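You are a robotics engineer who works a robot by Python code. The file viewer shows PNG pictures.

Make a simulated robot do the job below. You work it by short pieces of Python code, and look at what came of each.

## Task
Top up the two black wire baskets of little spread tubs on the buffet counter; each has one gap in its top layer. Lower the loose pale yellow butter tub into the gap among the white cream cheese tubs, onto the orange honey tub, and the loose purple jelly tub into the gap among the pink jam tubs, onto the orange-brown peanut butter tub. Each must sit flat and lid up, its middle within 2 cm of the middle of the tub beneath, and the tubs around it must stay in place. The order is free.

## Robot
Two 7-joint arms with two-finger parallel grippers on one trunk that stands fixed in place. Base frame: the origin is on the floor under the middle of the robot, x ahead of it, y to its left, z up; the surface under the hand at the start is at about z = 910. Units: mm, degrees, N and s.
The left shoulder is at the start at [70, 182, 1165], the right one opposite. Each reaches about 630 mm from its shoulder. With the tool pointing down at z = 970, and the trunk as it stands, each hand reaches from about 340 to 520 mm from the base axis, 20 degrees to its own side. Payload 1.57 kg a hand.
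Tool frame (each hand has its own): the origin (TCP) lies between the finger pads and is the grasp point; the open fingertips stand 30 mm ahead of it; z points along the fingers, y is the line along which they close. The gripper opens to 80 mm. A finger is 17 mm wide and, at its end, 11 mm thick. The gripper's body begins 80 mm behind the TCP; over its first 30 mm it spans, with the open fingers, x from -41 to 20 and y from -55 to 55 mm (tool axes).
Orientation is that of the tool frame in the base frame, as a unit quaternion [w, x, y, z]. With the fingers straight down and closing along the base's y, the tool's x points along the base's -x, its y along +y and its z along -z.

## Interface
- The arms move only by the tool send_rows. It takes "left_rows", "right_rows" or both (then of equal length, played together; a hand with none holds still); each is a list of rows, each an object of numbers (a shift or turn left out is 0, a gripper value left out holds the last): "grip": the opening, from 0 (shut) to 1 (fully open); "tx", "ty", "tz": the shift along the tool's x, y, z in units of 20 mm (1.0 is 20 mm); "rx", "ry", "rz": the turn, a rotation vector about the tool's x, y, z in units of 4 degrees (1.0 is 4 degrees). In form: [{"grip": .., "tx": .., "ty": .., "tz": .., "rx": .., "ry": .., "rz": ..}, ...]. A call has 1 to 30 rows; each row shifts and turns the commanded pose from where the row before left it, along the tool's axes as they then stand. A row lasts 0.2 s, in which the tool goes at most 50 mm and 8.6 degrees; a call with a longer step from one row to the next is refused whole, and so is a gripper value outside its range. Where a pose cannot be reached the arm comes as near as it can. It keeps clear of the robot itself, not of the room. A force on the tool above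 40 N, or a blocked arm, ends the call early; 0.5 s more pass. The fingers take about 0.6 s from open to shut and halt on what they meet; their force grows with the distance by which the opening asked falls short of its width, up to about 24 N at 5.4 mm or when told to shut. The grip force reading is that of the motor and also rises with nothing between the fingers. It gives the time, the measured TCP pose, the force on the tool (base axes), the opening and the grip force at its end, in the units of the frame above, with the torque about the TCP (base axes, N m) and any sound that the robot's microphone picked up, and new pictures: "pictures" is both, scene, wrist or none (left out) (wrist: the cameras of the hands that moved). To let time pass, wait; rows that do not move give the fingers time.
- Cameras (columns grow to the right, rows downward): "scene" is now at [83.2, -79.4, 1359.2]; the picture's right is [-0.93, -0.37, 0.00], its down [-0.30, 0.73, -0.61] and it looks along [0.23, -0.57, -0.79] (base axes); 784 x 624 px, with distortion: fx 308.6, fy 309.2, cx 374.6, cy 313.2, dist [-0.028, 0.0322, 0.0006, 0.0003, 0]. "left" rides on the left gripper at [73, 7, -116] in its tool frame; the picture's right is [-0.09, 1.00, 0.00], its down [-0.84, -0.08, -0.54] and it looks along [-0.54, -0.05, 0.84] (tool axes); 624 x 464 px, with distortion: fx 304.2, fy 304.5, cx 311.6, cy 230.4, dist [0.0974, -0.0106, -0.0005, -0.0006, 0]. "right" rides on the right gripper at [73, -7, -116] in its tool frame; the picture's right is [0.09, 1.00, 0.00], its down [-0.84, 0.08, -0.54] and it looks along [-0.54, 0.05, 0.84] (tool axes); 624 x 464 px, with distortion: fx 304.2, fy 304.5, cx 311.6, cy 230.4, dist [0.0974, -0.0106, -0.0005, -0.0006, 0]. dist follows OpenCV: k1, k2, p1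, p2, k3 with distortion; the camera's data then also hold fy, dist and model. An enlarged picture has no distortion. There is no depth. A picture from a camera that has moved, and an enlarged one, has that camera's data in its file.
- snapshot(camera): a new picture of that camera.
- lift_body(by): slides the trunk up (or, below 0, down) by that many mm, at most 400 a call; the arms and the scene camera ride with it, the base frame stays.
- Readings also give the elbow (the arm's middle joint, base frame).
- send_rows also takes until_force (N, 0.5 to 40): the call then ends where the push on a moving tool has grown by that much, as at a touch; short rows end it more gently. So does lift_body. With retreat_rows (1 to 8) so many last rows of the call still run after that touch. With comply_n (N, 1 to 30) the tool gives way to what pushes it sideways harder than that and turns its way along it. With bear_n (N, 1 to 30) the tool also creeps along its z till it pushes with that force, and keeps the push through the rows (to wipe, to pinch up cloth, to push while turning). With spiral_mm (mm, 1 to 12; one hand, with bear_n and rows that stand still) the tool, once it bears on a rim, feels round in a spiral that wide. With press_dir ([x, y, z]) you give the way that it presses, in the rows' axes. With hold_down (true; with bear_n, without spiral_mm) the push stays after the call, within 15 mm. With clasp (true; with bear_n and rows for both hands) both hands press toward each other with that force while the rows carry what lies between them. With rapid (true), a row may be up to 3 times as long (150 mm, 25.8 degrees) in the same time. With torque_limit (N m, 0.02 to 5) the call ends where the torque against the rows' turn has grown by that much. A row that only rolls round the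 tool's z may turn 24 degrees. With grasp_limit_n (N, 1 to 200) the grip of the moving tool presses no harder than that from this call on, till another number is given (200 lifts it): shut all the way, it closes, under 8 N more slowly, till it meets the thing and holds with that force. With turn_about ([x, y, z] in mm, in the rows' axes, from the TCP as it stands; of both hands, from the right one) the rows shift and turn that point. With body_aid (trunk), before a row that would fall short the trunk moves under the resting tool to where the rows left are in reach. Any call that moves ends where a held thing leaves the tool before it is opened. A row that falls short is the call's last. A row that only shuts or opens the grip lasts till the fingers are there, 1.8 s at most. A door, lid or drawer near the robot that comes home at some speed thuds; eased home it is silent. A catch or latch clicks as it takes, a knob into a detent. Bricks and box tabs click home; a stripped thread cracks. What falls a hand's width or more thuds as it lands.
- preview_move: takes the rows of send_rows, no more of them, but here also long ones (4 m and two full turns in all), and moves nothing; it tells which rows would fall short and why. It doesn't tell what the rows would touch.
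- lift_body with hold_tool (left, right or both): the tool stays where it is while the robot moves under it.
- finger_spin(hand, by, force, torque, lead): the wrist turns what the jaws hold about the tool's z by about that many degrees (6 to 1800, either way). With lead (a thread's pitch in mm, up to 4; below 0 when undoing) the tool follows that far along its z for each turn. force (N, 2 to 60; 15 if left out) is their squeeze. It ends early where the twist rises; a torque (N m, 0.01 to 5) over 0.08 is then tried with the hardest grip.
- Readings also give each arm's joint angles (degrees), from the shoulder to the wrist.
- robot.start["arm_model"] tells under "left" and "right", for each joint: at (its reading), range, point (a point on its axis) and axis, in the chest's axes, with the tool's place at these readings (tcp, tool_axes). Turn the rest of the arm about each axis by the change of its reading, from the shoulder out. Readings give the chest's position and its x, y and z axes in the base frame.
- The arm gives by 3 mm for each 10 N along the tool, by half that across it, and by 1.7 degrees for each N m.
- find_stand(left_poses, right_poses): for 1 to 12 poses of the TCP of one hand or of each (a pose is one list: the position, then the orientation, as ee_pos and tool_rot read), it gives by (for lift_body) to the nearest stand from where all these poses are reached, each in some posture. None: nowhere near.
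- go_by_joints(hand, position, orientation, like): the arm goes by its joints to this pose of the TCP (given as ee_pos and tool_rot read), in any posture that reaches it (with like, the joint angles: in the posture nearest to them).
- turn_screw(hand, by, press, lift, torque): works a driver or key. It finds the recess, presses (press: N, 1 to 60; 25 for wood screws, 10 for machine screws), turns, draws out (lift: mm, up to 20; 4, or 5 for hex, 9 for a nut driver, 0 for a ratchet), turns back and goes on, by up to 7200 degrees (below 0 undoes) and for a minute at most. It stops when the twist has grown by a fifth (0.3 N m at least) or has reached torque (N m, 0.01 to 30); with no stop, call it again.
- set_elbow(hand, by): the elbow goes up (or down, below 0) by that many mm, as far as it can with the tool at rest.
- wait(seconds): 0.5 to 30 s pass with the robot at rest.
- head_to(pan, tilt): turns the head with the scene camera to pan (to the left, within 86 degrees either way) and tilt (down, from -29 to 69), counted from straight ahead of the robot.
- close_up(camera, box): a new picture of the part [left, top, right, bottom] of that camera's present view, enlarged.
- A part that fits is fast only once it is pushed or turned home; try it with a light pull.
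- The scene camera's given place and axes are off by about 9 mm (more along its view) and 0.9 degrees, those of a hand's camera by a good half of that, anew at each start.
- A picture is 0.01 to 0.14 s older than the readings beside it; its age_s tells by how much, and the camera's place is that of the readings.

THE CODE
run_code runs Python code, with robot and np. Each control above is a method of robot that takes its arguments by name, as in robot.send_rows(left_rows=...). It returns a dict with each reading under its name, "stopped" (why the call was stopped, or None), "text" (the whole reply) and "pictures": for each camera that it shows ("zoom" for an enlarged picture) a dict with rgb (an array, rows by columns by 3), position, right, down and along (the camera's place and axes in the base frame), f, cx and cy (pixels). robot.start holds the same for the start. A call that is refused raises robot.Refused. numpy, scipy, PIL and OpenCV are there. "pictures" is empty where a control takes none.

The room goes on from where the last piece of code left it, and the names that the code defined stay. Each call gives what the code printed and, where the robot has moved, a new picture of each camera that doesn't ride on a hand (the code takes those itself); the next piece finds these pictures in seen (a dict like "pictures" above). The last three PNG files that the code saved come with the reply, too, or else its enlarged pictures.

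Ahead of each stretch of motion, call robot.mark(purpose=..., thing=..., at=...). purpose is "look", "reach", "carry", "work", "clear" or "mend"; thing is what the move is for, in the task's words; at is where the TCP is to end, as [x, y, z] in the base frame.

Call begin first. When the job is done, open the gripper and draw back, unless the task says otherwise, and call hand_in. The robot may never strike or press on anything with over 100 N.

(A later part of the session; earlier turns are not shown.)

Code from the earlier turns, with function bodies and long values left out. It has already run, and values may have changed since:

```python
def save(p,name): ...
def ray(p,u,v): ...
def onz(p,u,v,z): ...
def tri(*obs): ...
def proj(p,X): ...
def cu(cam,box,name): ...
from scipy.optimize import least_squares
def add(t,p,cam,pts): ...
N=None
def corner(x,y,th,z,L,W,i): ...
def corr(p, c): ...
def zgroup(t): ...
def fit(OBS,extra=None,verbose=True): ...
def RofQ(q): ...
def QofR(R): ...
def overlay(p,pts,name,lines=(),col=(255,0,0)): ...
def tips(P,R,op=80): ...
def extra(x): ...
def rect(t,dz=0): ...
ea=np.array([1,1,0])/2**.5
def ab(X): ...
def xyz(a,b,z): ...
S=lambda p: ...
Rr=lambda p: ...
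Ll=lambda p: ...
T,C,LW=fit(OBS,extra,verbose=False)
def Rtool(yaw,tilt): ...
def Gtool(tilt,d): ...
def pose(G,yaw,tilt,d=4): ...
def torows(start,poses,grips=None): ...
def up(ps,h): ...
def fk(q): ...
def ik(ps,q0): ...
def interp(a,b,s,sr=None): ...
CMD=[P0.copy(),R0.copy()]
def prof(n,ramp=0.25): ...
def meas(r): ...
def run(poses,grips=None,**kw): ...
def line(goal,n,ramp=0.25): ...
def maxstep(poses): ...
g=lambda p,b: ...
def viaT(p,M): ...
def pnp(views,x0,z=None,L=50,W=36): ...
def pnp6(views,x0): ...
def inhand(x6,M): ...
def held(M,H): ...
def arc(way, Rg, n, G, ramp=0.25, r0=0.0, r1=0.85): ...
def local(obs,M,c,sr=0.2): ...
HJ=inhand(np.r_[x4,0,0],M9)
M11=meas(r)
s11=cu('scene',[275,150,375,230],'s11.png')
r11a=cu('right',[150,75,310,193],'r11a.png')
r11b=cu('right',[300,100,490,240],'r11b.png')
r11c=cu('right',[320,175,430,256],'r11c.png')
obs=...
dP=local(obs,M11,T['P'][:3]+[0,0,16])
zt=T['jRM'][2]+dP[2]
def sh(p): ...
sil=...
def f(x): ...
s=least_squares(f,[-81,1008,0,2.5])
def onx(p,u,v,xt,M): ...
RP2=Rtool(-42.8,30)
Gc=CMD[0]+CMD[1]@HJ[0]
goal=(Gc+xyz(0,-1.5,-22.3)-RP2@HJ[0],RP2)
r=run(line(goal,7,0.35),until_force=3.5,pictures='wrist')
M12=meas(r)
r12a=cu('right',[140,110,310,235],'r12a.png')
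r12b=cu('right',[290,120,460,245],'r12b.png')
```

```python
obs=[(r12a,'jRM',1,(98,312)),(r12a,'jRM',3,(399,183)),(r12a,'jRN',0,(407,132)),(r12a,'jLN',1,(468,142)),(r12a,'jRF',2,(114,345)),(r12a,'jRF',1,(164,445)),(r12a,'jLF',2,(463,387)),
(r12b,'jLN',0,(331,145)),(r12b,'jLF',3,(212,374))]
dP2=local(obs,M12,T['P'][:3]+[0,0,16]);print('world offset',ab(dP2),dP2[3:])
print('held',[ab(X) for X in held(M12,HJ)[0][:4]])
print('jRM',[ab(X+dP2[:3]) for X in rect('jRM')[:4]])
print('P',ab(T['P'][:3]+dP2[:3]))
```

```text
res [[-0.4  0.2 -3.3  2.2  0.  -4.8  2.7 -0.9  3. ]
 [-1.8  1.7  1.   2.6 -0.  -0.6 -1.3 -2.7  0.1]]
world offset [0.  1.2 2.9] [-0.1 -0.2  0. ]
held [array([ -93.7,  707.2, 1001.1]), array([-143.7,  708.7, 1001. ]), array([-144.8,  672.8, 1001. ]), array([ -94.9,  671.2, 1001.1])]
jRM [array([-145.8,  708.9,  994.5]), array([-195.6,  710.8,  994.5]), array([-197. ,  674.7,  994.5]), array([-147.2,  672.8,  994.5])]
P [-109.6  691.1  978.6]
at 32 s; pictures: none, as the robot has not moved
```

```python
goal=(CMD[0]+xyz(-0.7,0,-0.4),CMD[1].copy())
robot.mark(purpose='clear',thing='purple jelly tub',at=[float(v) for v in goal[0]])
r=run([goal,goal],[52.5/80,None],pictures='wrist');M13=meas(r)
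print(r['text'][-300:])
r13z=cu('right',[160,70,460,292],'r13z.png');s13=cu('scene',[275,160,375,240],'s13.png')
overlay(S(s13),[],'o1.png',[rect(t) for t in T if t[0] in 'jP'],col=(0,0,255))
```

```text
stopped None | pos [ 394.9 -565.3 1026.8] err(a,b,z) [ 0.9 -1.5  0.5] rot err [-0.1 -0.2  0.1]
F [-1.3, -0.1, 0.9] open 52.5 gf 0.1 q [-39.2, 112.9, 18.7, 52.8, 108.5, -54.3, 18.9] elbow [144.1, -380.2, 1221.5] t 32.8
3, 18.9]
right_elbow: [144.1, -380.2, 1221.5]
right joints allow a turn about the tool's z of: [160.0, -190.0]
trunk travel left (down, up): [-803.0, 137.0]
chest position: [3.5, -3.4, 1163.4]
chest axes: [[1.0, 0.0, -0.0022], [0.0, 1.0, 0.0026], [0.0022, -0.0026, 1.0]]
head pan, tilt: [-68.2, 52.2]
at 33 s; pictures: scene, r13z.png, s13.png, o1.png
```

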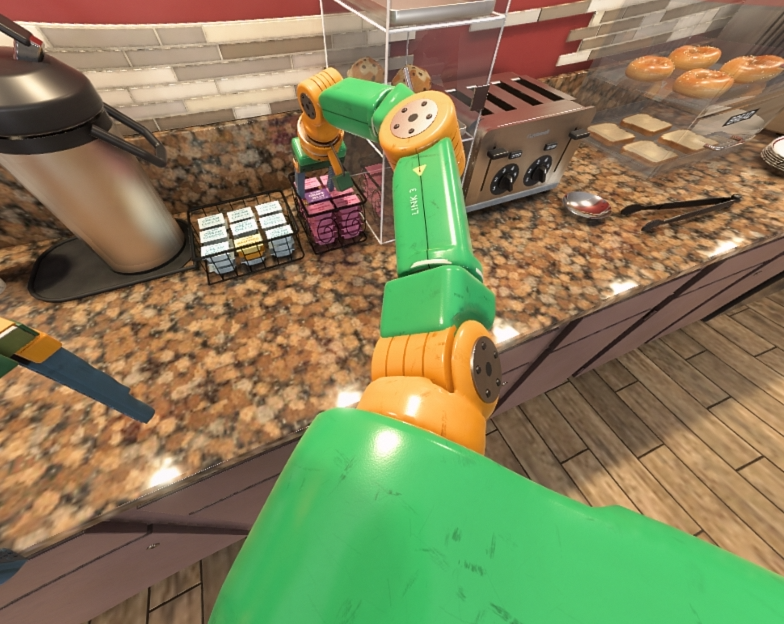

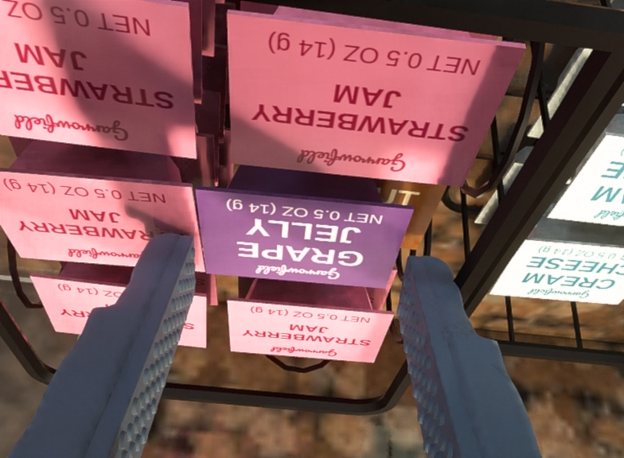

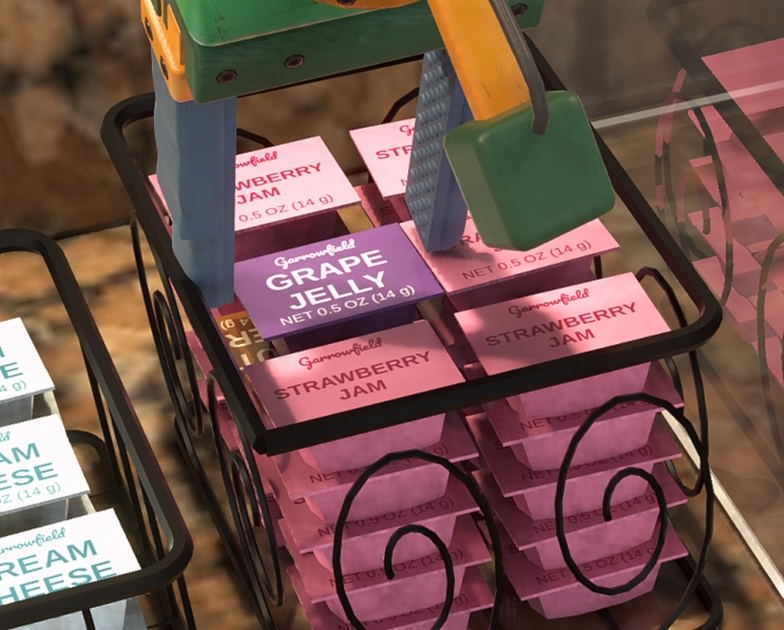

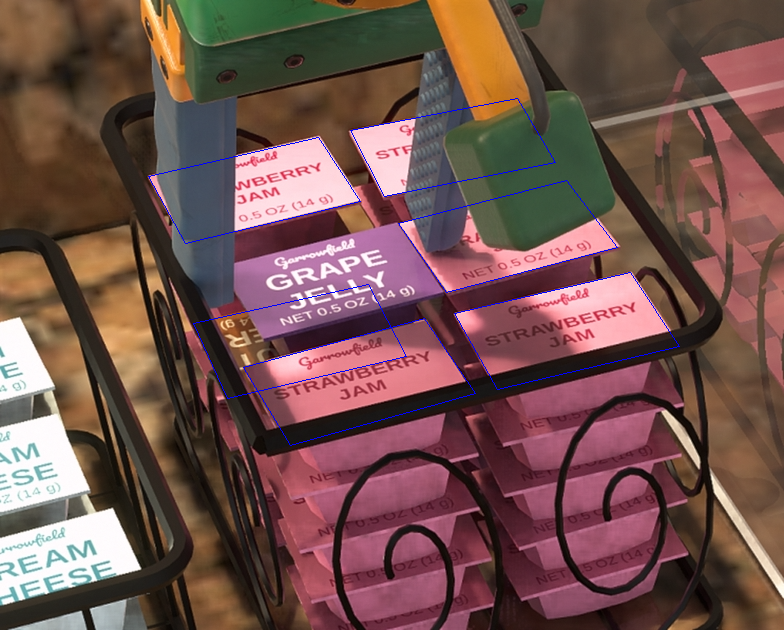

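```python
g0=ab(CMD[0]+CMD[1]@HJ[0])
path=arc([tuple(g0+[-1,-7,24]),tuple(g0+[-1,-35,62]),tuple(g0+[0,-90,100])],CMD[1].copy(),9,HJ[0],ramp=0.35)
pv=robot.preview_move(right_rows=torows(CMD,path));print(pv['text'])
print(np.array([ab(p+R@HJ[0]) for p,R in path]))
assert 'every row' in pv['text']
robot.mark(purpose='clear',thing='purple jelly tub',at=[float(v) for v in path[-1][0]])
r=run(path,[None]*5+[0.8,1.0,None,None],pictures='wrist');M14=meas(r)
s14=cu('scene',[280,160,370,232],'s14.png');s15=cu('scene',[190,185,310,281],'s15.png')
u,v=proj(viaT(r['pictures']['right'],M14),T['P'][:3]+[0,0,18]);print(u,v)
r14=cu('right',[int(u-95),int(v-60),int(u+65),int(v+58)],'r14.png')
```

```text
every row is in reach
[[-121.4  690.3 1003.1]
 [-121.8  687.3 1014.2]
 [-122.4  680.2 1031.1]
 [-122.4  666.  1050.7]
 [-122.1  649.5 1067.4]
 [-121.9  631.2 1082. ]
 [-121.5  615.  1092.3]
 [-121.3  604.6 1097.6]
 [-121.2  601.  1099.3]]
stopped None | pos [ 329.7 -503.7 1125.5] err(a,b,z) [-1.6 -1.1 -0.8] rot err [ 0.  -0.5  0. ]
F [-0.1, -0.2, 0.7] open 79.7 gf 0.0 q [22.2, 111.3, -7.2, 86.5, 91.7, -81.7, 35.2] elbow [61.4, -384.1, 1243.3] t 35.5
316.46939924367996 156.63727124031948
at 36 s; pictures: scene, s14.png, s15.png, r14.png
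```

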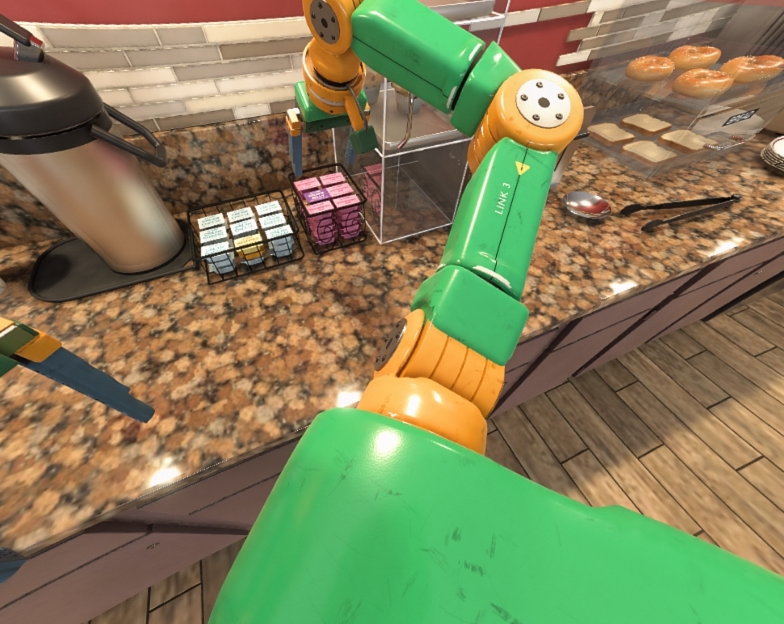

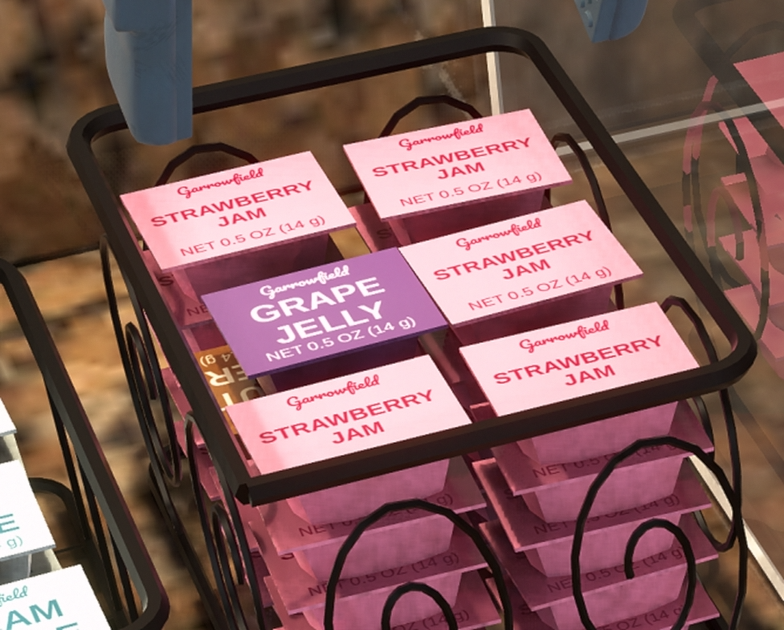

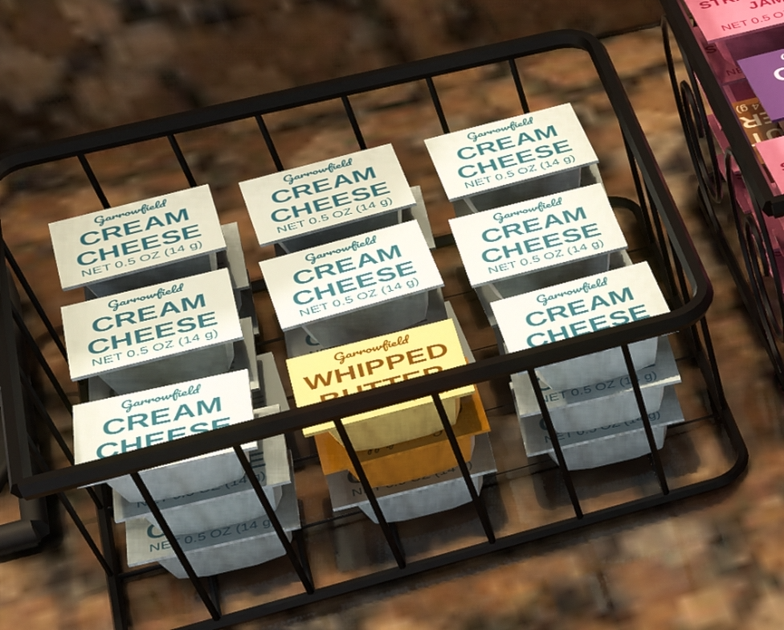

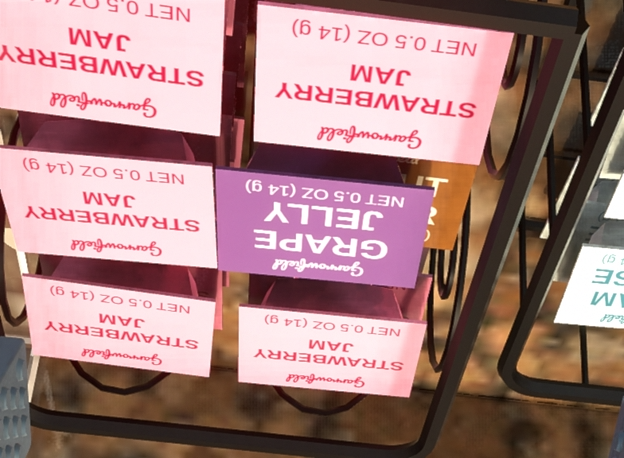

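```python
xj,e=pnp6([(S(s14),[(201,294),(397,247),(449,324),(246,375)])],T['P']+[0,0,16,0]);print('jelly 6dof',ab(xj),xj[3:],e)
xj,e=pnp([(S(s14),[(201,294),(397,247),(449,324),(246,375)])],T['P'],z=T['jRM'][2]);print('jelly off',np.linalg.norm(xj[:2]-T['P'][:2]),e)
bp=[(286,361),(452,319),(477,389),(303,433)]
xb,e=pnp6([(S(s15),bp)],T['H']+[0,0,16,0]);print('butter 6dof',ab(xb),xb[3:],e)
xb,e=pnp([(S(s15),bp)],T['H'],z=T['cMM'][2]);print('butter off',np.linalg.norm(xb[:2]-T['H'][:2]),e)
for t,p,pts in[('cLN',s15,[(73,405),(247,368),N,N]),('cRN',s15,[(490,303),(646,261),N,N]),('cMM',s15,[(258,262),(418,220),(444,284),(281,330)]),
               ('jRM',s14,[(399,247),(584,200),(643,274),(452,325)]),('jLN',s14,[(227,406),(428,354),N,N]),('jLF',s14,[(119,197),(310,151),(356,223),(161,270)])]:
    x,e=pnp([(S(p),pts)],T[t],z=T[t][2]);print(t,'moved',round(np.linalg.norm(x[:2]-T[t][:2]),1),'turned',round(x[3]-T[t][3],1))
```

```text
jelly 6dof [-120.1  684.3  994.9] [226.5   0.2  -0.1] 0.38
jelly off 11.49942125891999 0.77
butter 6dof [ 39.8 633.6 963.7] [225.4   0.6  -1.6] 0.51
butter off 0.8967124324488698 1.18
cLN moved 3.3 turned 0.7
cRN moved 4.5 turned 0.8
cMM moved 0.2 turned -0.2
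jRM moved 0.2 turned 0.5
jLN moved 0.2 turned -0.7
jLF moved 0.1 turned 0.3
at 36 s; pictures: none, as the robot has not moved
```

Request:
hand_in()

```text
Handed in.
```

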